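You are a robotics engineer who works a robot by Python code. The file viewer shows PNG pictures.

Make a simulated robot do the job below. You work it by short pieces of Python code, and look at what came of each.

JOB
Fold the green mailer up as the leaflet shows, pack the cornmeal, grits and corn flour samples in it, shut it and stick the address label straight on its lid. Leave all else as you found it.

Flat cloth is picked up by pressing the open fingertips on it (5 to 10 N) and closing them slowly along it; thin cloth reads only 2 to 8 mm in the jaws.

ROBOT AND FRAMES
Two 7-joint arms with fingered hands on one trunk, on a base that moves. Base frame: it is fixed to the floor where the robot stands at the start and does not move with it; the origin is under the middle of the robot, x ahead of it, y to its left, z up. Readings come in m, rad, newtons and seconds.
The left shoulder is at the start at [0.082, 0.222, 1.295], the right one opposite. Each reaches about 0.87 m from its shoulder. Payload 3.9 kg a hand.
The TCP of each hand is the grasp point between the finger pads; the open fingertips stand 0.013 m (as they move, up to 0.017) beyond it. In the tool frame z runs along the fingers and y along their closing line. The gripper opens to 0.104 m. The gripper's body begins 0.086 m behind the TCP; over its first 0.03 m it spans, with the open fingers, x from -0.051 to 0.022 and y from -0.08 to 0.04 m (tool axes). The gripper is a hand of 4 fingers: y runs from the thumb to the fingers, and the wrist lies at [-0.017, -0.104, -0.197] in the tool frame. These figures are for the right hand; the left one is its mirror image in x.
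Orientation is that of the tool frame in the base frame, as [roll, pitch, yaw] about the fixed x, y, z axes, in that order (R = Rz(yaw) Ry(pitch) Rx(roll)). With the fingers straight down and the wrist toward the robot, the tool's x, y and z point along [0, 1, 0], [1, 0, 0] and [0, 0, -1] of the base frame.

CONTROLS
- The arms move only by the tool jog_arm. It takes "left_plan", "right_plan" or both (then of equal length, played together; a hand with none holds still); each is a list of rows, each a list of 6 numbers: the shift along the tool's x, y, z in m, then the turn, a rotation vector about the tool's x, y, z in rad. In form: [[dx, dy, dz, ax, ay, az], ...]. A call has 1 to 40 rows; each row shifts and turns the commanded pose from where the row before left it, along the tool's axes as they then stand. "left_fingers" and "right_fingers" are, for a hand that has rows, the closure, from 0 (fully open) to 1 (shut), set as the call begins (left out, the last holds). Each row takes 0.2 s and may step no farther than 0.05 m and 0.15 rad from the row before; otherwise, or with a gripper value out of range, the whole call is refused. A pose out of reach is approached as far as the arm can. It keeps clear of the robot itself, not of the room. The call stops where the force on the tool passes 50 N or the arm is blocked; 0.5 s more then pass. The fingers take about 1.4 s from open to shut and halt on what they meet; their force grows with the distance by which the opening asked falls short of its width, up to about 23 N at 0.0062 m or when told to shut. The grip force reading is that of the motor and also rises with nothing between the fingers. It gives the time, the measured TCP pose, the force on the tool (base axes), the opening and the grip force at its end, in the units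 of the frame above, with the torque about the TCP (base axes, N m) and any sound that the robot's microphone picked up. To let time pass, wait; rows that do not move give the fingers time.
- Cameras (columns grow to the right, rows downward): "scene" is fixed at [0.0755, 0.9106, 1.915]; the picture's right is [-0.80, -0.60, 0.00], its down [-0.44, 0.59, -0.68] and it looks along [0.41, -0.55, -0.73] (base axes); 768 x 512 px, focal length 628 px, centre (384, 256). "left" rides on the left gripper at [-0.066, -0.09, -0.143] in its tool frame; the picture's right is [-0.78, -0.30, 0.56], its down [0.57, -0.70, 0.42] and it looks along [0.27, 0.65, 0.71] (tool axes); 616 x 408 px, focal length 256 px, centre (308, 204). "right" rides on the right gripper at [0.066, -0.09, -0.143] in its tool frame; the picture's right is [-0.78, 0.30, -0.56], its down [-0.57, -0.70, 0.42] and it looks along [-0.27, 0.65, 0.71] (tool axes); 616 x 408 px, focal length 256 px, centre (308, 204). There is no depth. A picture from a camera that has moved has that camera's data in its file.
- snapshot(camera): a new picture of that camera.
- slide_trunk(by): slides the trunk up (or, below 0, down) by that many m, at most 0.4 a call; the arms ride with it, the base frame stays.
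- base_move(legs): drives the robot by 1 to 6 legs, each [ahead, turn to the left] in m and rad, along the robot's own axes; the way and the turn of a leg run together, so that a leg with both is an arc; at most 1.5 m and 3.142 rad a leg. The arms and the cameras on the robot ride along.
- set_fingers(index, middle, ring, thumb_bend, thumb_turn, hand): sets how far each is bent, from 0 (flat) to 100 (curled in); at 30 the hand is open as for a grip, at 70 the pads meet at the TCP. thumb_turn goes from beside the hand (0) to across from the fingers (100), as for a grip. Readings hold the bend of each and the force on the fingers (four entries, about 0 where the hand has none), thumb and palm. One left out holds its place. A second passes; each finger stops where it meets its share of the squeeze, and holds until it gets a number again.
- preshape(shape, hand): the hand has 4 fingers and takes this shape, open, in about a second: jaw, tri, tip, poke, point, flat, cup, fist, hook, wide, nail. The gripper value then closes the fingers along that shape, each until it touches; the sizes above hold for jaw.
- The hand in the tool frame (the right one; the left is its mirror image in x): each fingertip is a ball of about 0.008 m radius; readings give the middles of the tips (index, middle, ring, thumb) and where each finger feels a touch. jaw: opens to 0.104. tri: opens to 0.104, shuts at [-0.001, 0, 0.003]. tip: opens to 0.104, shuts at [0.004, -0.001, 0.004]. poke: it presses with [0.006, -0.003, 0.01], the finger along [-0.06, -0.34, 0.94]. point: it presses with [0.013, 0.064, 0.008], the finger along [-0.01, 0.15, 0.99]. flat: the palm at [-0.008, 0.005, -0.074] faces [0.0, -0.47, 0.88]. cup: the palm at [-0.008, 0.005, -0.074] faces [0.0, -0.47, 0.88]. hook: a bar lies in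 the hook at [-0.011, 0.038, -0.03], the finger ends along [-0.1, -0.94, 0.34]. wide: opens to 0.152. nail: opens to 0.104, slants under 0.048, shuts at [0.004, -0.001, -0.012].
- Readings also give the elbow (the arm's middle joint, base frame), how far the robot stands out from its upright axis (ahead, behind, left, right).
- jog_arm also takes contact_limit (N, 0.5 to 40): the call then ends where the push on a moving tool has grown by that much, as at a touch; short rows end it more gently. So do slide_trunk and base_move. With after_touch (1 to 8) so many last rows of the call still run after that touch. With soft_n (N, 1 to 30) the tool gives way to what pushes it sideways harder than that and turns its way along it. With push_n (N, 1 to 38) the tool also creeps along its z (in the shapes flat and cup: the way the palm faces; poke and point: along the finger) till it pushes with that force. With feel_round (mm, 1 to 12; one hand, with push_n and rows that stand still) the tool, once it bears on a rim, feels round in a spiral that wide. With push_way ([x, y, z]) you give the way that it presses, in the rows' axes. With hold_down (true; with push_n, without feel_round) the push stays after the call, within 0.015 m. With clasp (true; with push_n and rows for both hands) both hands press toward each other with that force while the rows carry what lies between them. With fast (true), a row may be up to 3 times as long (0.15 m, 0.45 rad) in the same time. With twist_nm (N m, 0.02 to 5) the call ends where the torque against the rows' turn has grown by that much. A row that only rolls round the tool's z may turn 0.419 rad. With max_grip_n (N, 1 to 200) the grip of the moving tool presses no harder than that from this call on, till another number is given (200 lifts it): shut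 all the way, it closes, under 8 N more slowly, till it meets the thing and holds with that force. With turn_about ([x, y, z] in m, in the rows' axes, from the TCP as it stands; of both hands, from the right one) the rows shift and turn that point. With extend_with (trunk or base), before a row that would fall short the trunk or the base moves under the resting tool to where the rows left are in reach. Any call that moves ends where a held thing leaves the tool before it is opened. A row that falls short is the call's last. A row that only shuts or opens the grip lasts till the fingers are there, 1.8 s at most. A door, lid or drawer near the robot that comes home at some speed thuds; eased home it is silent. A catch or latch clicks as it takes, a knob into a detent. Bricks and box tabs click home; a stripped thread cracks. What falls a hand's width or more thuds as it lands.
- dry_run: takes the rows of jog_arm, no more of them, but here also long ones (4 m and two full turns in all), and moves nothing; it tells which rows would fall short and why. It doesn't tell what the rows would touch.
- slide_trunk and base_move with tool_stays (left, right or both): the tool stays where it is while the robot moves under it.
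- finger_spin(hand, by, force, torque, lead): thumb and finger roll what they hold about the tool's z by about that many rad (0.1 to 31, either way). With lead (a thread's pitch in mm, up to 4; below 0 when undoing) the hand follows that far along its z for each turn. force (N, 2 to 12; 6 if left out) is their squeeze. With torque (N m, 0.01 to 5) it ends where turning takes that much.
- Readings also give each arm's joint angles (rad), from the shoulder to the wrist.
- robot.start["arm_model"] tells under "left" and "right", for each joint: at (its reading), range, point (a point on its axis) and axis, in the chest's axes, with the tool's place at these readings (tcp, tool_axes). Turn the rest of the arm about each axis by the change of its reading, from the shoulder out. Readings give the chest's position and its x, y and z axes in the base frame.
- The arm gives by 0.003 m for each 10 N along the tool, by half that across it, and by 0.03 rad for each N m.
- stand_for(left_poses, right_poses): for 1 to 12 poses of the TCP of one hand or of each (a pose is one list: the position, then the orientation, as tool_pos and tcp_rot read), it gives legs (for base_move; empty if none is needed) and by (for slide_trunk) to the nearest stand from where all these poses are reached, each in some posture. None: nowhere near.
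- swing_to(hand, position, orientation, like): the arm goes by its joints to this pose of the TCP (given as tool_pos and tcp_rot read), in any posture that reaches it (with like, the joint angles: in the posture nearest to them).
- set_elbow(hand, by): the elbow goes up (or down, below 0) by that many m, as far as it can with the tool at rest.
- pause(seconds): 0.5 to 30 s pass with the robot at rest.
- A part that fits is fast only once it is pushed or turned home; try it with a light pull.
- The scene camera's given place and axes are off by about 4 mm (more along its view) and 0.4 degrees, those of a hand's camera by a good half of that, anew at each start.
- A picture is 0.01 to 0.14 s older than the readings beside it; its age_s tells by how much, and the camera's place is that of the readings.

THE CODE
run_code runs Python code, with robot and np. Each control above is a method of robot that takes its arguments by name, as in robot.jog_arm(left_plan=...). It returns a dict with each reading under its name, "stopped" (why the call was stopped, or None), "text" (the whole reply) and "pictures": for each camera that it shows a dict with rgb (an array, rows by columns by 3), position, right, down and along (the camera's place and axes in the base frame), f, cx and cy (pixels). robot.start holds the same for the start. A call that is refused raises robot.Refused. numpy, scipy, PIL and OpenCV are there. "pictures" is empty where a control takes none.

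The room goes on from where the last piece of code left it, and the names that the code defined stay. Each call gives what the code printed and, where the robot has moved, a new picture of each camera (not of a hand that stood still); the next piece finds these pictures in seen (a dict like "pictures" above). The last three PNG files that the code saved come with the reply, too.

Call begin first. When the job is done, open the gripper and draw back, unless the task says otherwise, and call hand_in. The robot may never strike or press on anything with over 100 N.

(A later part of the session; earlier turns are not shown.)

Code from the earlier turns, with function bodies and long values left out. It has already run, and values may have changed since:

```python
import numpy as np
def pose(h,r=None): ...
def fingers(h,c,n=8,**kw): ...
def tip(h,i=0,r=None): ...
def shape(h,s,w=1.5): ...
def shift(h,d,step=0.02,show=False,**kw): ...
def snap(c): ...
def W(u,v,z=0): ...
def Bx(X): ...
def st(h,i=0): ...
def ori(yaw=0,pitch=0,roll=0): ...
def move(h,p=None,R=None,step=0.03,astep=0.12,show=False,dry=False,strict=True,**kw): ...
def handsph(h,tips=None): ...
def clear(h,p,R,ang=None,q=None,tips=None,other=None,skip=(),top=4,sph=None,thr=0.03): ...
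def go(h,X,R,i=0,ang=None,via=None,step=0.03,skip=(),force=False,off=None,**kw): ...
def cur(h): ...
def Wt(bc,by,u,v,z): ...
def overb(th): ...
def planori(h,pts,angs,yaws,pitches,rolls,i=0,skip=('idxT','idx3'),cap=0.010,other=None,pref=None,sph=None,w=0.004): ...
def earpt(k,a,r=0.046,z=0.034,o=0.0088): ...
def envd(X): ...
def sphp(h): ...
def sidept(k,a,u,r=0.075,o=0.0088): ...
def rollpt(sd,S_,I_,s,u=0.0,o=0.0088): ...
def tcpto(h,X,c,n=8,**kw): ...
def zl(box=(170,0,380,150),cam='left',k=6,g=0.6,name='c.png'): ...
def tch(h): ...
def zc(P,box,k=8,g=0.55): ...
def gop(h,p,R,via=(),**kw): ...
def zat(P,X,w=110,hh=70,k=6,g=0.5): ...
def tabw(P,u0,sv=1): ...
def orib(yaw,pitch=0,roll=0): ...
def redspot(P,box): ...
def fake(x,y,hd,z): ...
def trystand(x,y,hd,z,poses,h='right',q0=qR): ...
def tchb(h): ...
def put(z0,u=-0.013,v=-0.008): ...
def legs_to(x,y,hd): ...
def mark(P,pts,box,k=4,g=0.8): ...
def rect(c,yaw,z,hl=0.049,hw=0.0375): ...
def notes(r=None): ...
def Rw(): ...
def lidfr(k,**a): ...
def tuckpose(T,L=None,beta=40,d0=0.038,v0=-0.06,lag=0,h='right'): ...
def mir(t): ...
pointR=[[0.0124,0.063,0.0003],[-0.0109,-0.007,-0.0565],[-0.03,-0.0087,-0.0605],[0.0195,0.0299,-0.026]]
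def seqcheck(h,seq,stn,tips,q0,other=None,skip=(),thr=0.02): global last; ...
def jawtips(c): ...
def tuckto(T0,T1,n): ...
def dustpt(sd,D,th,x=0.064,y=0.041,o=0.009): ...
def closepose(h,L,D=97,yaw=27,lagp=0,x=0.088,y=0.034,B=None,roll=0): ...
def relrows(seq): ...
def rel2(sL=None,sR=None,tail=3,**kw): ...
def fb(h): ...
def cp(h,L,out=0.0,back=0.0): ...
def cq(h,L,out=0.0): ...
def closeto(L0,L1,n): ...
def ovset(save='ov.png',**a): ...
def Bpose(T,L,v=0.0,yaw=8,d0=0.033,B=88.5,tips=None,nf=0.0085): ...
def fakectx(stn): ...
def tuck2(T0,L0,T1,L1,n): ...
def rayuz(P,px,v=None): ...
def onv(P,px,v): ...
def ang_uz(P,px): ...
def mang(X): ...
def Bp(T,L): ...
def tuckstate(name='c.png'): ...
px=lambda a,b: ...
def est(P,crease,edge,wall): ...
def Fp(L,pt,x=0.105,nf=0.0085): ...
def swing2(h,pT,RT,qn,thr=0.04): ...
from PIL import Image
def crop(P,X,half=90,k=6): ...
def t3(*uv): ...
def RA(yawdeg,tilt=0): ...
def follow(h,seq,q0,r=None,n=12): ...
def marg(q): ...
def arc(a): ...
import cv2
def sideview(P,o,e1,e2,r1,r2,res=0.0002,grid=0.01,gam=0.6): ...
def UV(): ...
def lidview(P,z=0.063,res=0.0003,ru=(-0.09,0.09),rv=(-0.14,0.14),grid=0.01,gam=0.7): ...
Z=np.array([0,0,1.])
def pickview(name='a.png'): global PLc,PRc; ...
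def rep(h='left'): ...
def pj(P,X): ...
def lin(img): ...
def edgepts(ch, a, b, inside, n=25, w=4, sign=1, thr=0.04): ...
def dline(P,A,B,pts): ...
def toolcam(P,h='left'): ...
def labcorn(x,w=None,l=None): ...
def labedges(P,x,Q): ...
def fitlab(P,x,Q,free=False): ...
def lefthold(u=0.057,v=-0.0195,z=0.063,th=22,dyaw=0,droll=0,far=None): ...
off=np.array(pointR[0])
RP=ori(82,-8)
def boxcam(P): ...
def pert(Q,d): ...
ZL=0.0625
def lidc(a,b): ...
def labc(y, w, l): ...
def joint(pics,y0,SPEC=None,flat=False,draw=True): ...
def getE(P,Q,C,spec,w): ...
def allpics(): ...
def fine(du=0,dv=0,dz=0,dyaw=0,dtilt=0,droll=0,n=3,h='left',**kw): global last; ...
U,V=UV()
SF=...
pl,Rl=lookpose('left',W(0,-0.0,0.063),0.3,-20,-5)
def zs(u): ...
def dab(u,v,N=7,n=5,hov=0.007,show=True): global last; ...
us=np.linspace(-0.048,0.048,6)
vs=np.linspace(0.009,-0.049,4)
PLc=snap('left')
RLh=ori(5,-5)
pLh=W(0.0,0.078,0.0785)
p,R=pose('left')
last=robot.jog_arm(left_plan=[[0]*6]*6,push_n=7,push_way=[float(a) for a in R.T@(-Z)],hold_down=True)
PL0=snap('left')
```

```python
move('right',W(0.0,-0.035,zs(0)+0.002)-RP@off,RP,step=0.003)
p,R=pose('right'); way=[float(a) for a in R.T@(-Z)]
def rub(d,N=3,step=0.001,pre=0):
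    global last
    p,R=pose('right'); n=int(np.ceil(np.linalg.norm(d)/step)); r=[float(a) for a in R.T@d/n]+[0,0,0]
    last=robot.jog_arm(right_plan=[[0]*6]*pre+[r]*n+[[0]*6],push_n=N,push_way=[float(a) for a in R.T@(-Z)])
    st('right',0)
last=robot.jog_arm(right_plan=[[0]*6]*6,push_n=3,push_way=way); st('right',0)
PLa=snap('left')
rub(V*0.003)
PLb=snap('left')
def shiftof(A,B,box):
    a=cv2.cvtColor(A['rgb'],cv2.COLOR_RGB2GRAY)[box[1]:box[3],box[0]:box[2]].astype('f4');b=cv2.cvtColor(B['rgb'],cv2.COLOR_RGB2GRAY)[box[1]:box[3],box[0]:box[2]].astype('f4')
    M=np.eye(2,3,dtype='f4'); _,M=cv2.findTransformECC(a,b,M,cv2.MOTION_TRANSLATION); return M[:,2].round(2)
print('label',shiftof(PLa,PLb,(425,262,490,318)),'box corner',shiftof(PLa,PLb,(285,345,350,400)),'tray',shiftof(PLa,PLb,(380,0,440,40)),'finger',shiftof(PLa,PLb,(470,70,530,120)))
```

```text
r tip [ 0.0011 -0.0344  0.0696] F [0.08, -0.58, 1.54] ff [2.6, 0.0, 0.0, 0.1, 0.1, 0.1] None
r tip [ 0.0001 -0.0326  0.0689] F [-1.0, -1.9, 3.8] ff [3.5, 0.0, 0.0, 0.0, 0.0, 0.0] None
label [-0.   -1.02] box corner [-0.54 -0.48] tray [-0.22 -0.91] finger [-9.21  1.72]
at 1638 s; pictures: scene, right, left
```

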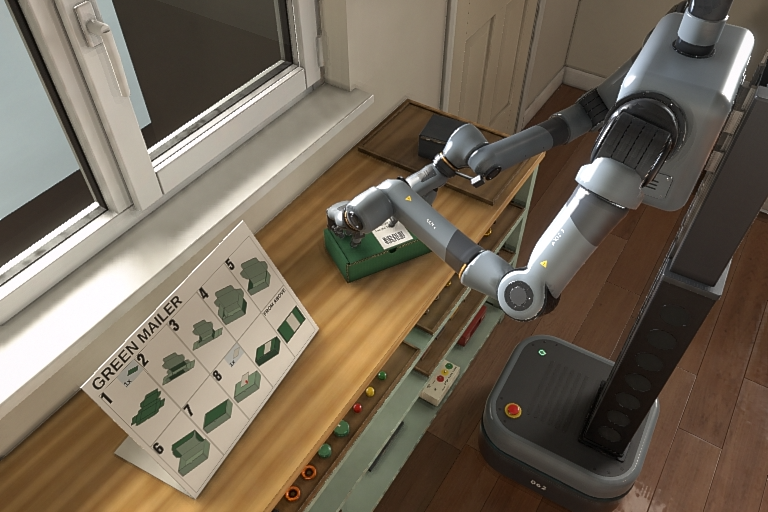

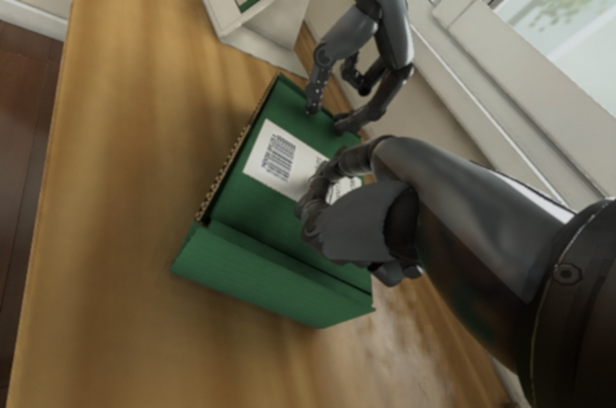

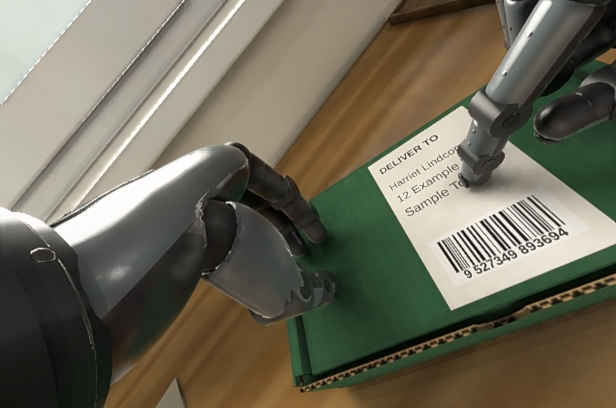

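```python
rub(V*0.006); PLb=snap('left')
print('label',shiftof(PLa,PLb,(425,262,490,318)),'box corner',shiftof(PLa,PLb,(285,345,350,400)),'tray',shiftof(PLa,PLb,(380,0,440,40)))
if np.linalg.norm(shiftof(PLa,PLb,(425,262,490,318)))<2.5:
    rub(V*0.02,step=0.002); PLb=snap('left')
    print('label',shiftof(PLa,PLb,(425,262,490,318)),'box corner',shiftof(PLa,PLb,(285,345,350,400)),'tray',shiftof(PLa,PLb,(380,0,440,40)))
shift('right',Z*0.008,step=0.003)
Image.fromarray(lidview(snap('left'))).save('a.png')
```

```text
r tip [ 0.0013 -0.0269  0.0699] F [-2.2, -1.8, 2.4] ff [2.9, 0.1, 0.0, 0.0, 0.1, 0.1] None
label [-0.3  -0.23] box corner [-0.03 -0.29] tray [-0.07 -0.09]
r tip [ 0.0001 -0.0065  0.0706] F [-0.3, -0.9, 2.3] ff [2.6, 0.0, 0.0, 0.0, 0.1, 0.0] None
label [-0.03 -0.64] box corner [-0.18 -0.37] tray [-3.23  2.28]
at 1644 s; pictures: scene, right, left, a.png
```

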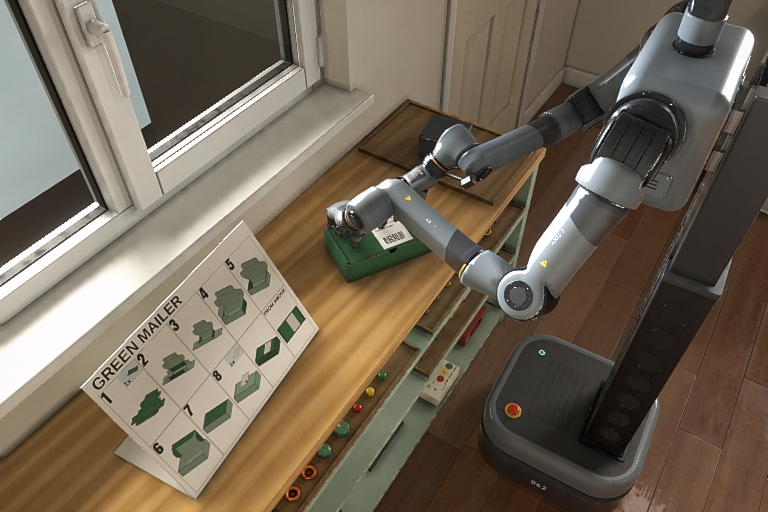

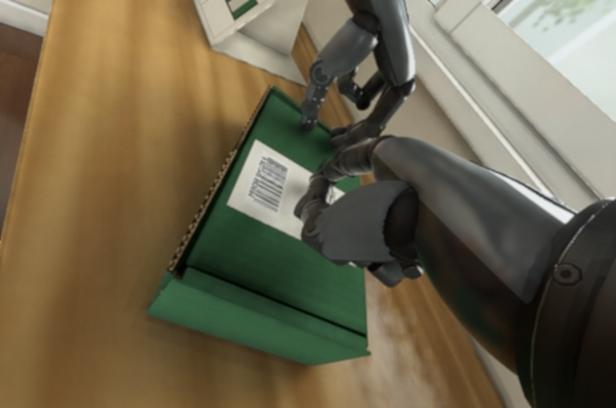

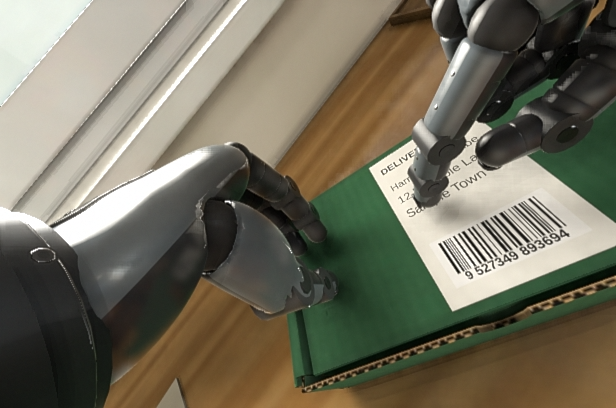

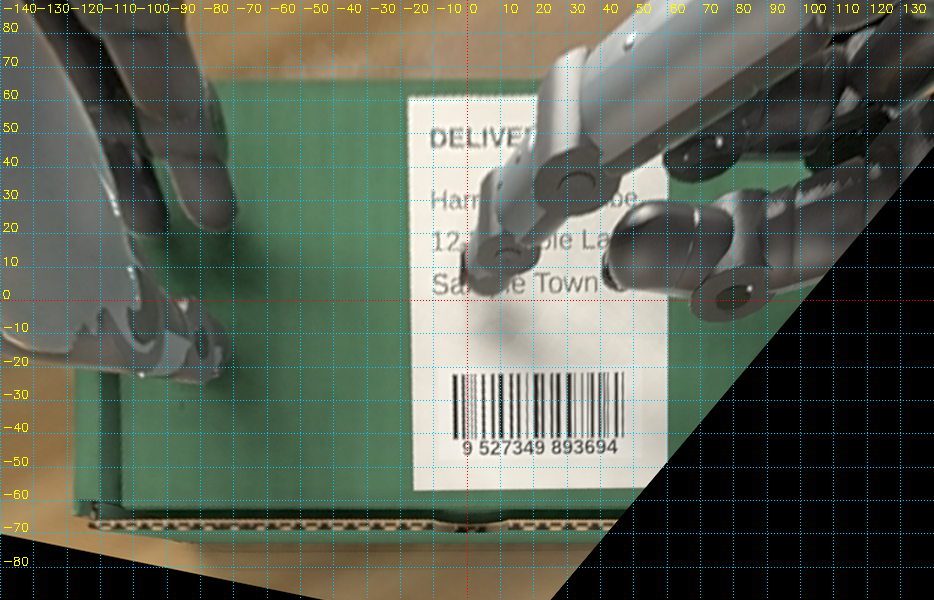

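```python
for u in (0.047,0.024,0.0,-0.022,-0.044):
    v0=0.008
    c=clear('right',W(u,v0,0.075)-RP@off,RP,other=cur('left'),sph=handsph('right',pointR),top=8)
    if 'other' in c: print(u,c); v0=-0.01
    move('right',W(u,v0,zs(u)+0.008)-RP@off,RP,step=0.012)
    if last['stopped']: print(last['stopped']); break
    shift('right',-Z*0.0065,step=0.003)
    rub(-V*(v0+0.048),N=5,step=0.004,pre=4)
    shift('right',Z*0.009,step=0.004)
PLb=snap('left')
print('label',shiftof(PLa,PLb,(425,262,490,318)),'box corner',shiftof(PLa,PLb,(285,345,350,400)))
Image.fromarray(lidview(PLb)).save('a.png')
```

```text
r tip [ 0.0447 -0.0463  0.0716] F [0.1, 2.0, 6.3] ff [5.7, 0.1, 0.0, 0.1, 0.0, 0.0] None
r tip [ 0.0236 -0.0456  0.0703] F [-0.1, 3.7, 5.4] ff [5.5, 0.0, 0.0, 0.1, 0.0, 0.0] None
r tip [-0.0026 -0.0489  0.0691] F [1.0, 3.6, 6.1] ff [6.7, 0.1, 0.0, 0.0, 0.1, 0.1] None
r tip [-0.0231 -0.0478  0.0674] F [1.9, 3.6, 4.8] ff [5.4, 0.1, 0.1, 0.0, 0.0, 0.0] None
r tip [-0.045  -0.0451  0.0673] F [1.6, 3.2, 5.8] ff [5.5, 0.1, 0.0, 0.0, 0.0, 0.0] None
label [0.34 1.28] box corner [-0.23  1.2 ]
at 1683 s; pictures: scene, right, a.png
```

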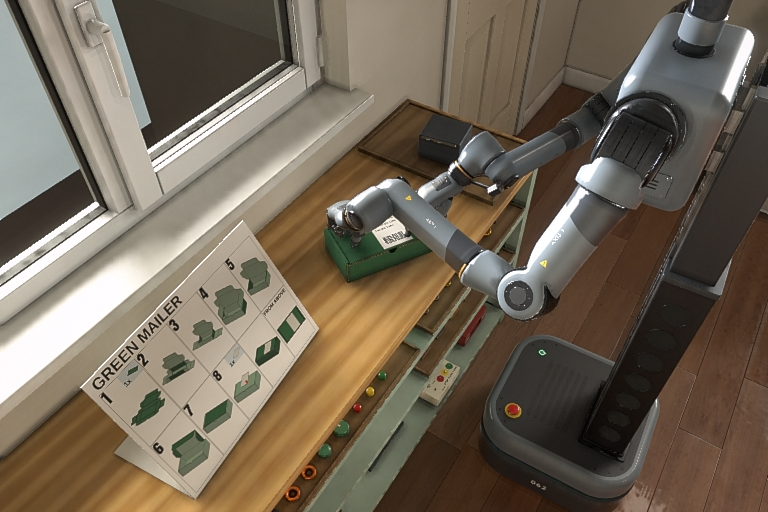

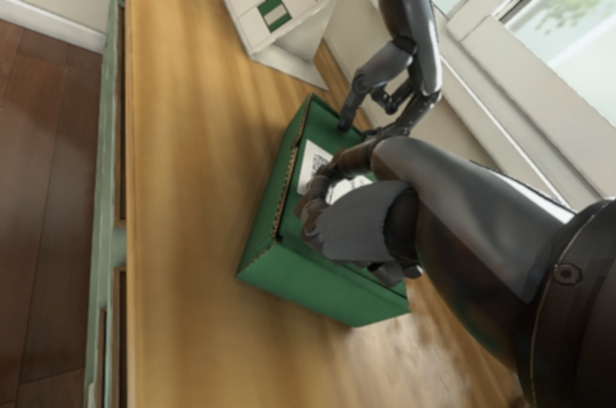

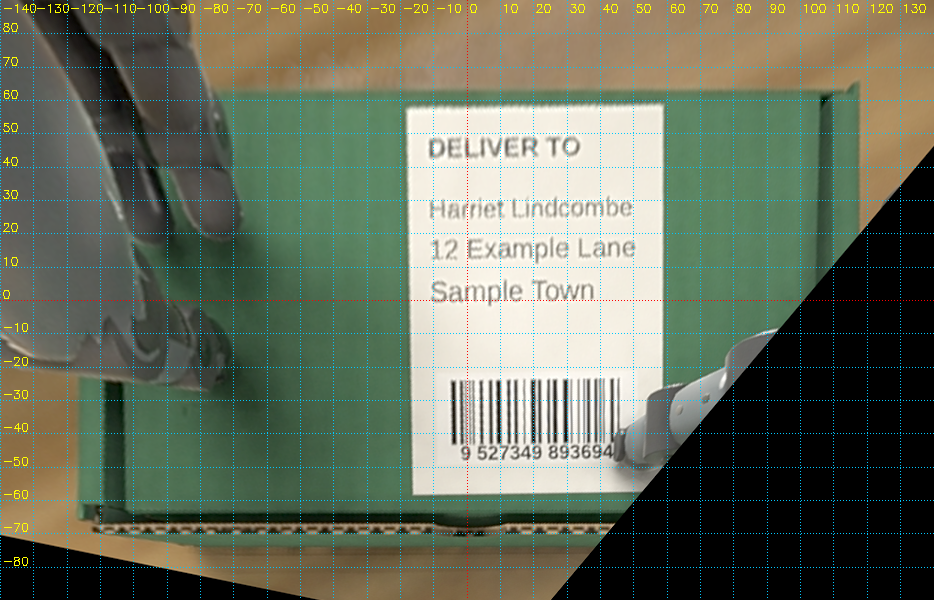

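```python
go('right',W(0.062,-0.125,0.125),RP,i=0,via=[W(-0.03,-0.055,0.11)],force=True)
shift('left',Z*0.01,step=0.003); shift('left',Z*0.04,step=0.015)
gop('left',pl+np.array([-0.02,-0.02,0.02]),Rl,force=True)
last=robot.pause(seconds=5)
PLc=snap('left');PRc=snap('right')
SG=([(0,1,.05,.85,'g'),(1,2,.1,.38,'gr'),(1,2,.8,.97,'gr'),(2,3,.03,.95,'g'),(0,3,.03,.42,'gc'),(0,3,.58,.97,'gc')],
    [(0,1,.04,.96,'b'),(1,2,.04,.96,'b'),(2,3,.04,.96,'b'),(3,0,.04,.96,'b')])
xf=joint([('left',PLc),('right',PRc)],np.array([0.0575,-0.019,ZL+0.0005,0,0,0]),SPEC=[SG,SF['right']],flat=True)
print('centre',(labc(xf[:6],xf[6],xf[7]).mean(0)*1e3).round(1))
Image.fromarray(lidview(PLc)).save('a.png')
```

```text
far edge u,v,z-lid mm [ 57.5 -20.    0.9] yaw,tilt,roll [ 0.69 -0.06  0.02] w,l [ 76.2 115. ] lid [126.8 210.2]
 sd [0.3 0.2 0.1] [0.12 0.09 0.1 ] [0.5 0.6 0.3 0.4] rms 0.38 cam [(array([ 5.6, -1.5,  2.5]), array([0.14, 1.09, 0.16])), (array([ 3.6, -0.6,  1.1]), array([-0.23,  1.75, -0.3 ]))] [0.16 0.58]
centre [  0.  -20.7  63.3]
at 1694 s; pictures: scene, right, left, j.png, a.png
```

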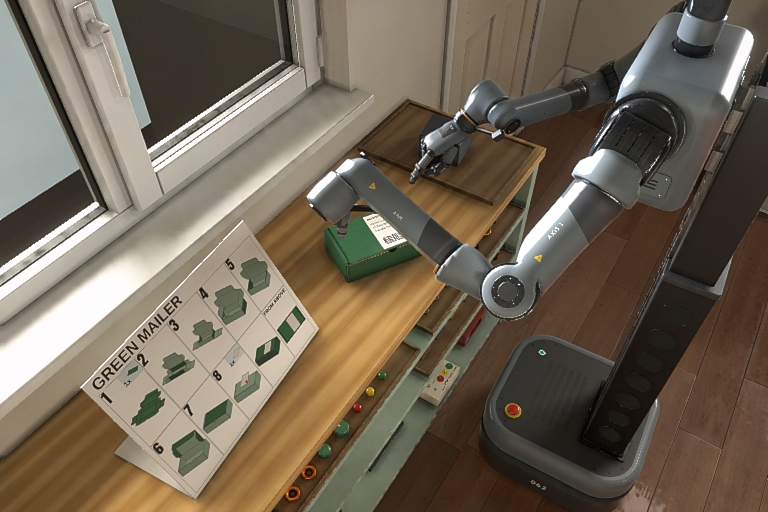

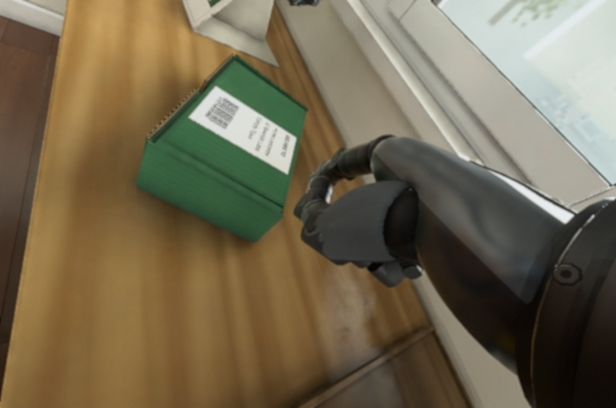

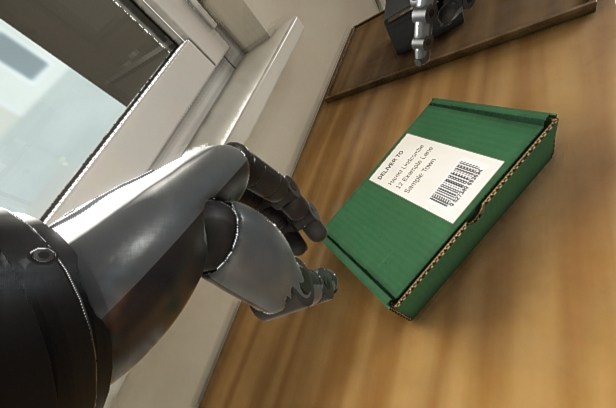

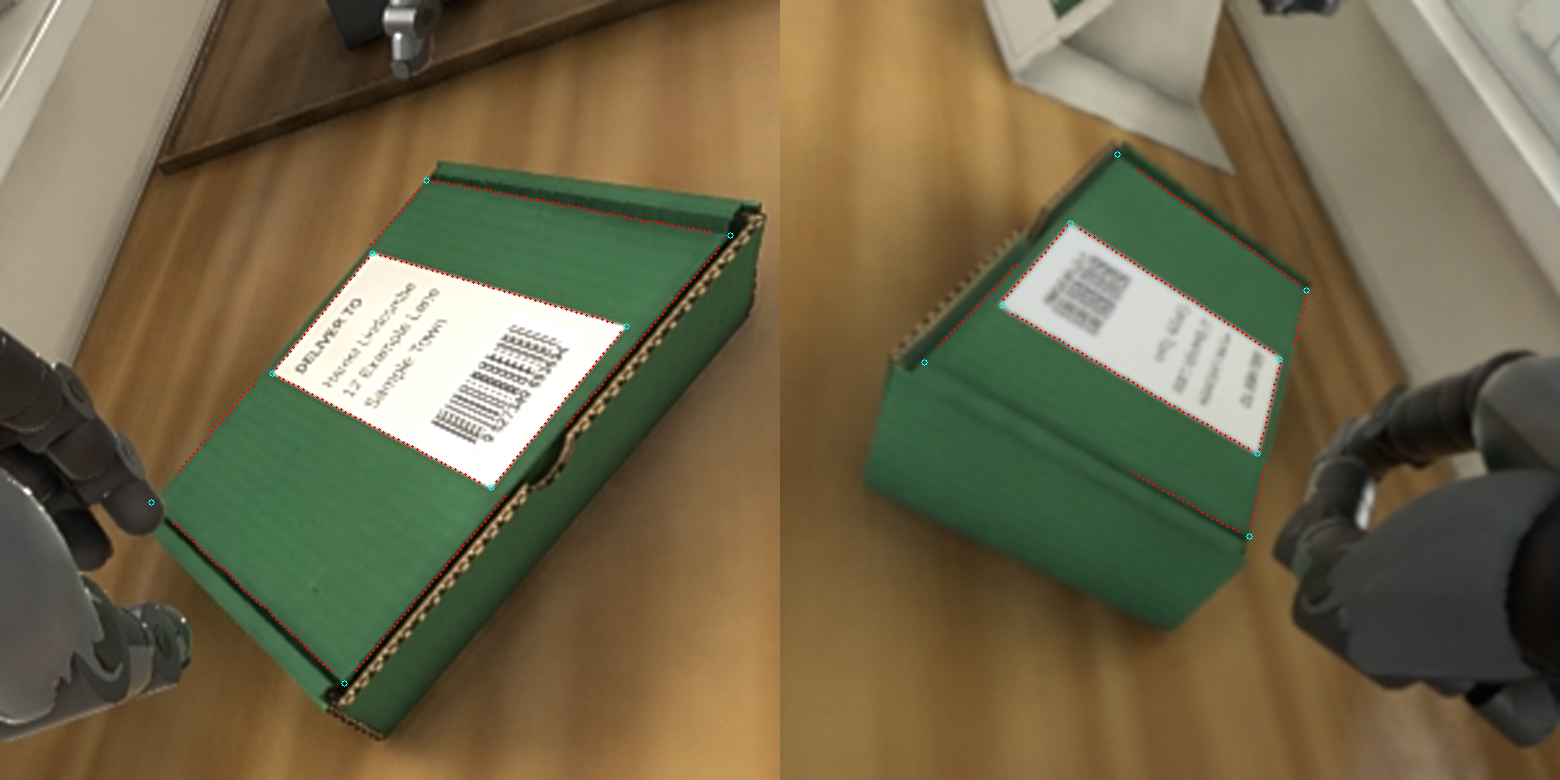

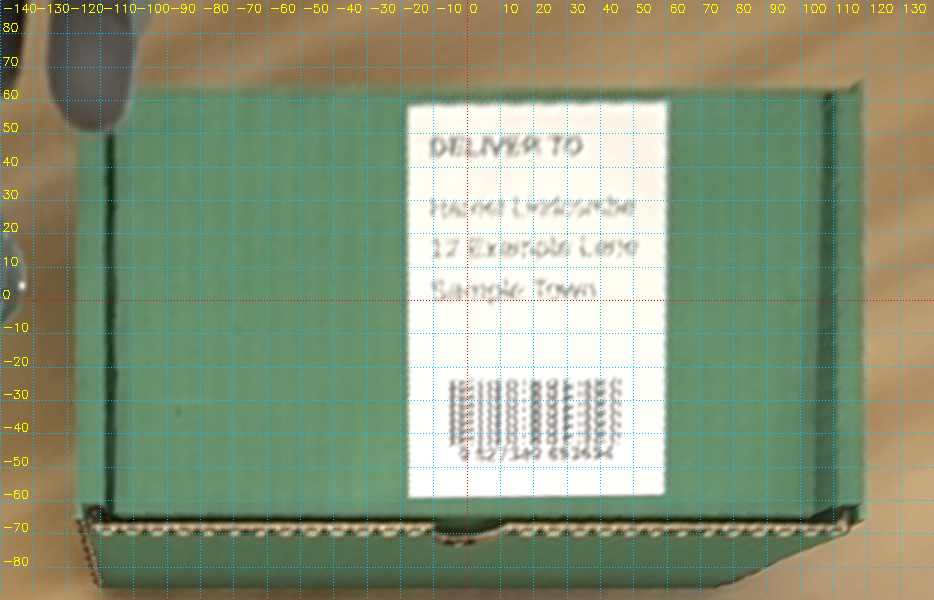

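```python
p,R=pose('right'); gop('right',p+np.array([0,-0.03,0.09]),R,force=True)
shape('right','jaw'); shape('left','jaw')
swing2('right',np.array([0.70,-0.42,1.08]),orib(-10,-10),np.array([0.1,0.7,-0.3,2.3,0.4,-1.3,0.4]))
swing2('left',np.array([0.66,0.1,1.08]),orib(0,-10),np.array([0.1,0.7,-0.3,2.3,0.4,-1.3,0.4]))
fingers('left',0.0); fingers('right',0.0)
last=robot.base_move(legs=[[-0.15,0]]); print(last['stopped'],last['robot x, y, heading'])
last=robot.pause(seconds=3)
print(last['left_tool_pos'],last['right_tool_pos'],last['left_finger_gap'],last['right_finger_gap'],last['stops so far'])
S0=robot.start['pictures']['scene']['rgb']; S1=snap('scene')['rgb']
Image.fromarray(np.vstack([S0,S1])).resize((1152,1536),Image.LANCZOS).save('a.png')
```

```text
[ 0.44  0.75 -0.78  2.19  0.65 -1.07  0.32] -> [-0.04  0.52 -0.2   2.46  0.01 -1.62  0.71] 0.0
[-0.04  0.81 -0.24  2.5   0.16 -1.57  0.96]
[ 0.23  0.81 -0.04  1.72  1.32 -1.29 -0.71] -> [-0.02  0.69 -0.13  2.45  0.41 -1.42  0.5 ] 0.0
[-0.04  0.88 -0.16  2.46  0.46 -1.32  0.64]
None [0.0456, -0.2157, 0.111]
[0.5095, 0.0836, 1.0806] [0.5484, -0.4373, 1.0798] 0.0936 0.1017 1
at 1713 s; pictures: scene, right, left, a.png
```

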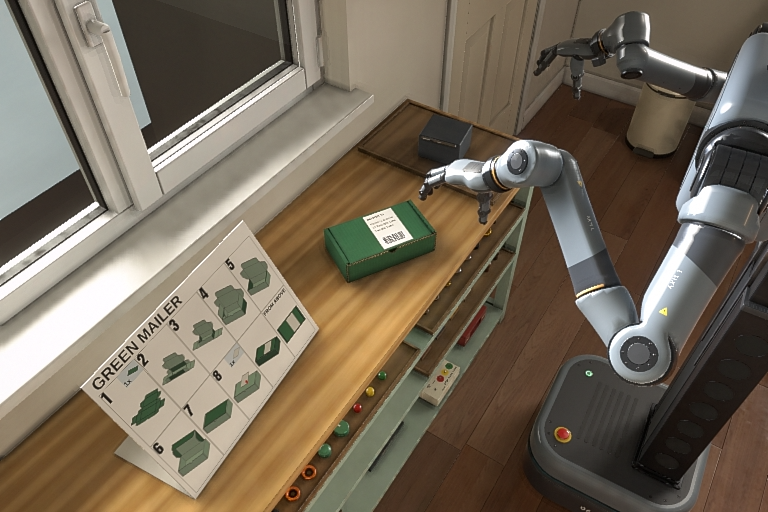

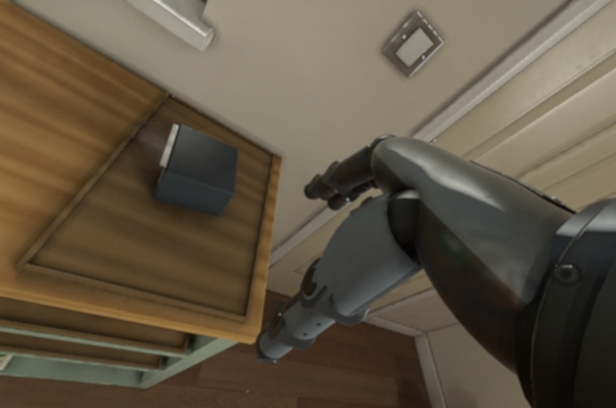

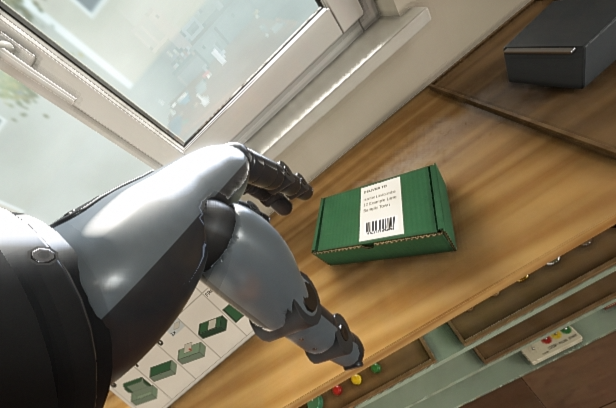

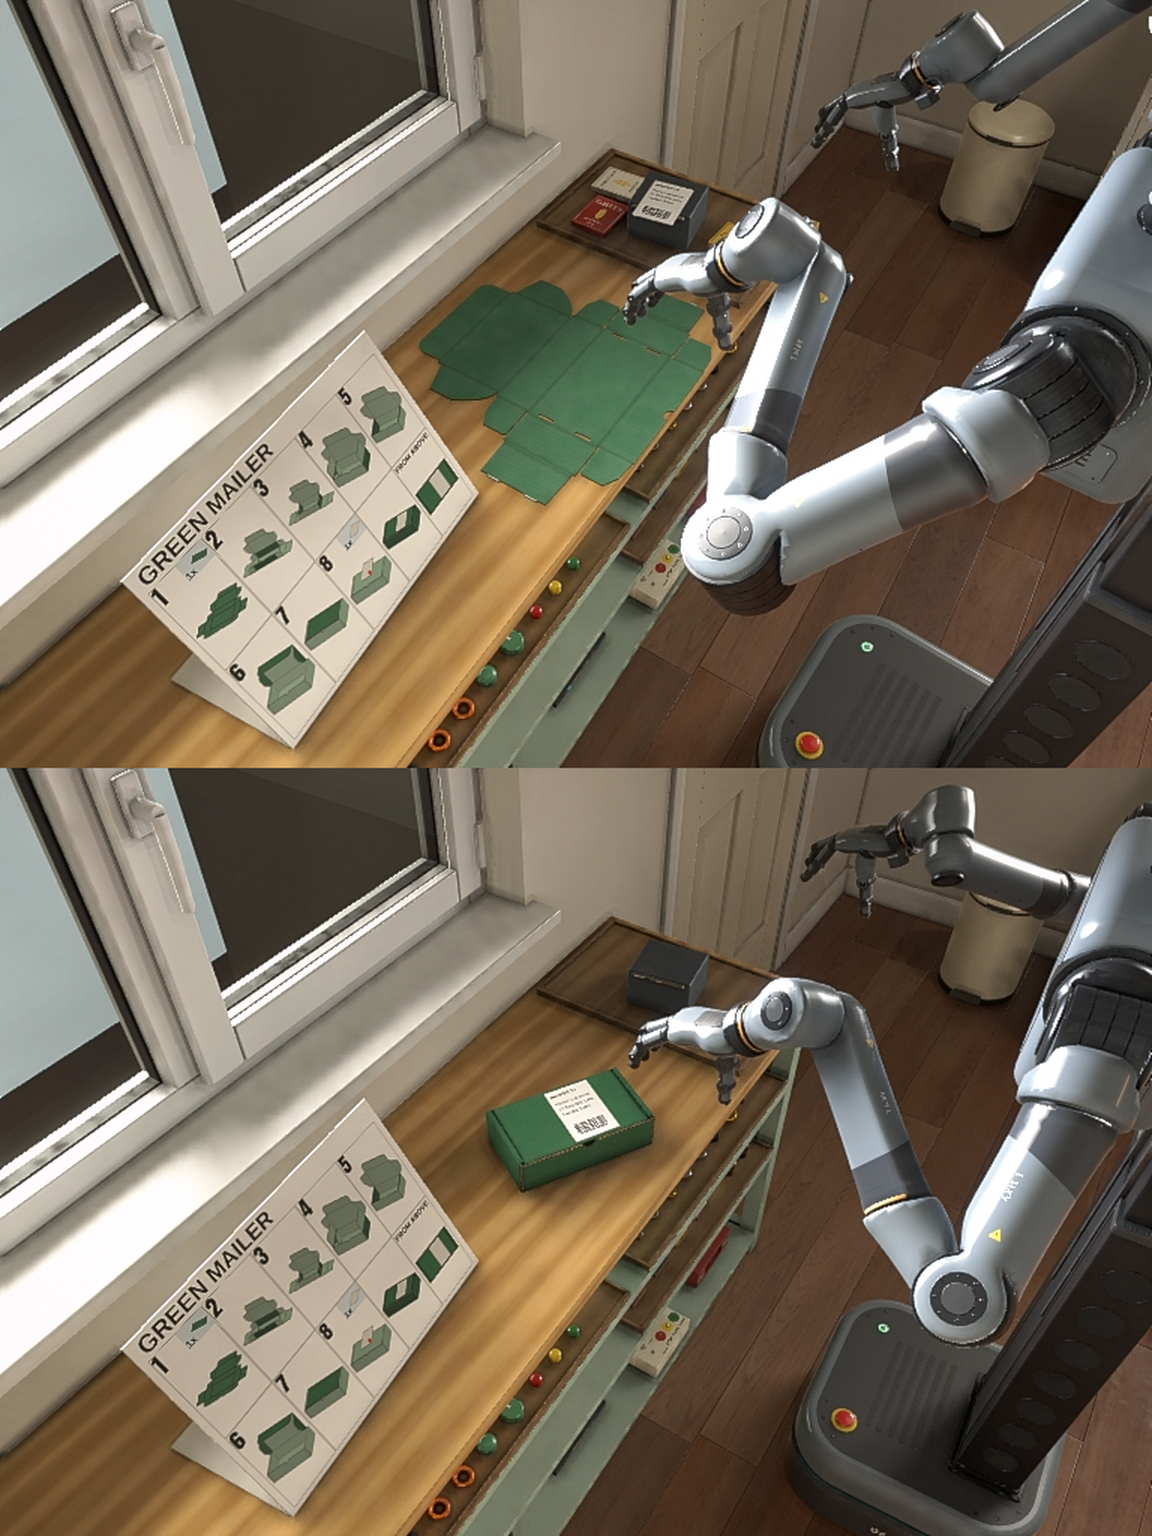

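Request:
hand_in()

```text
Handed in.
```

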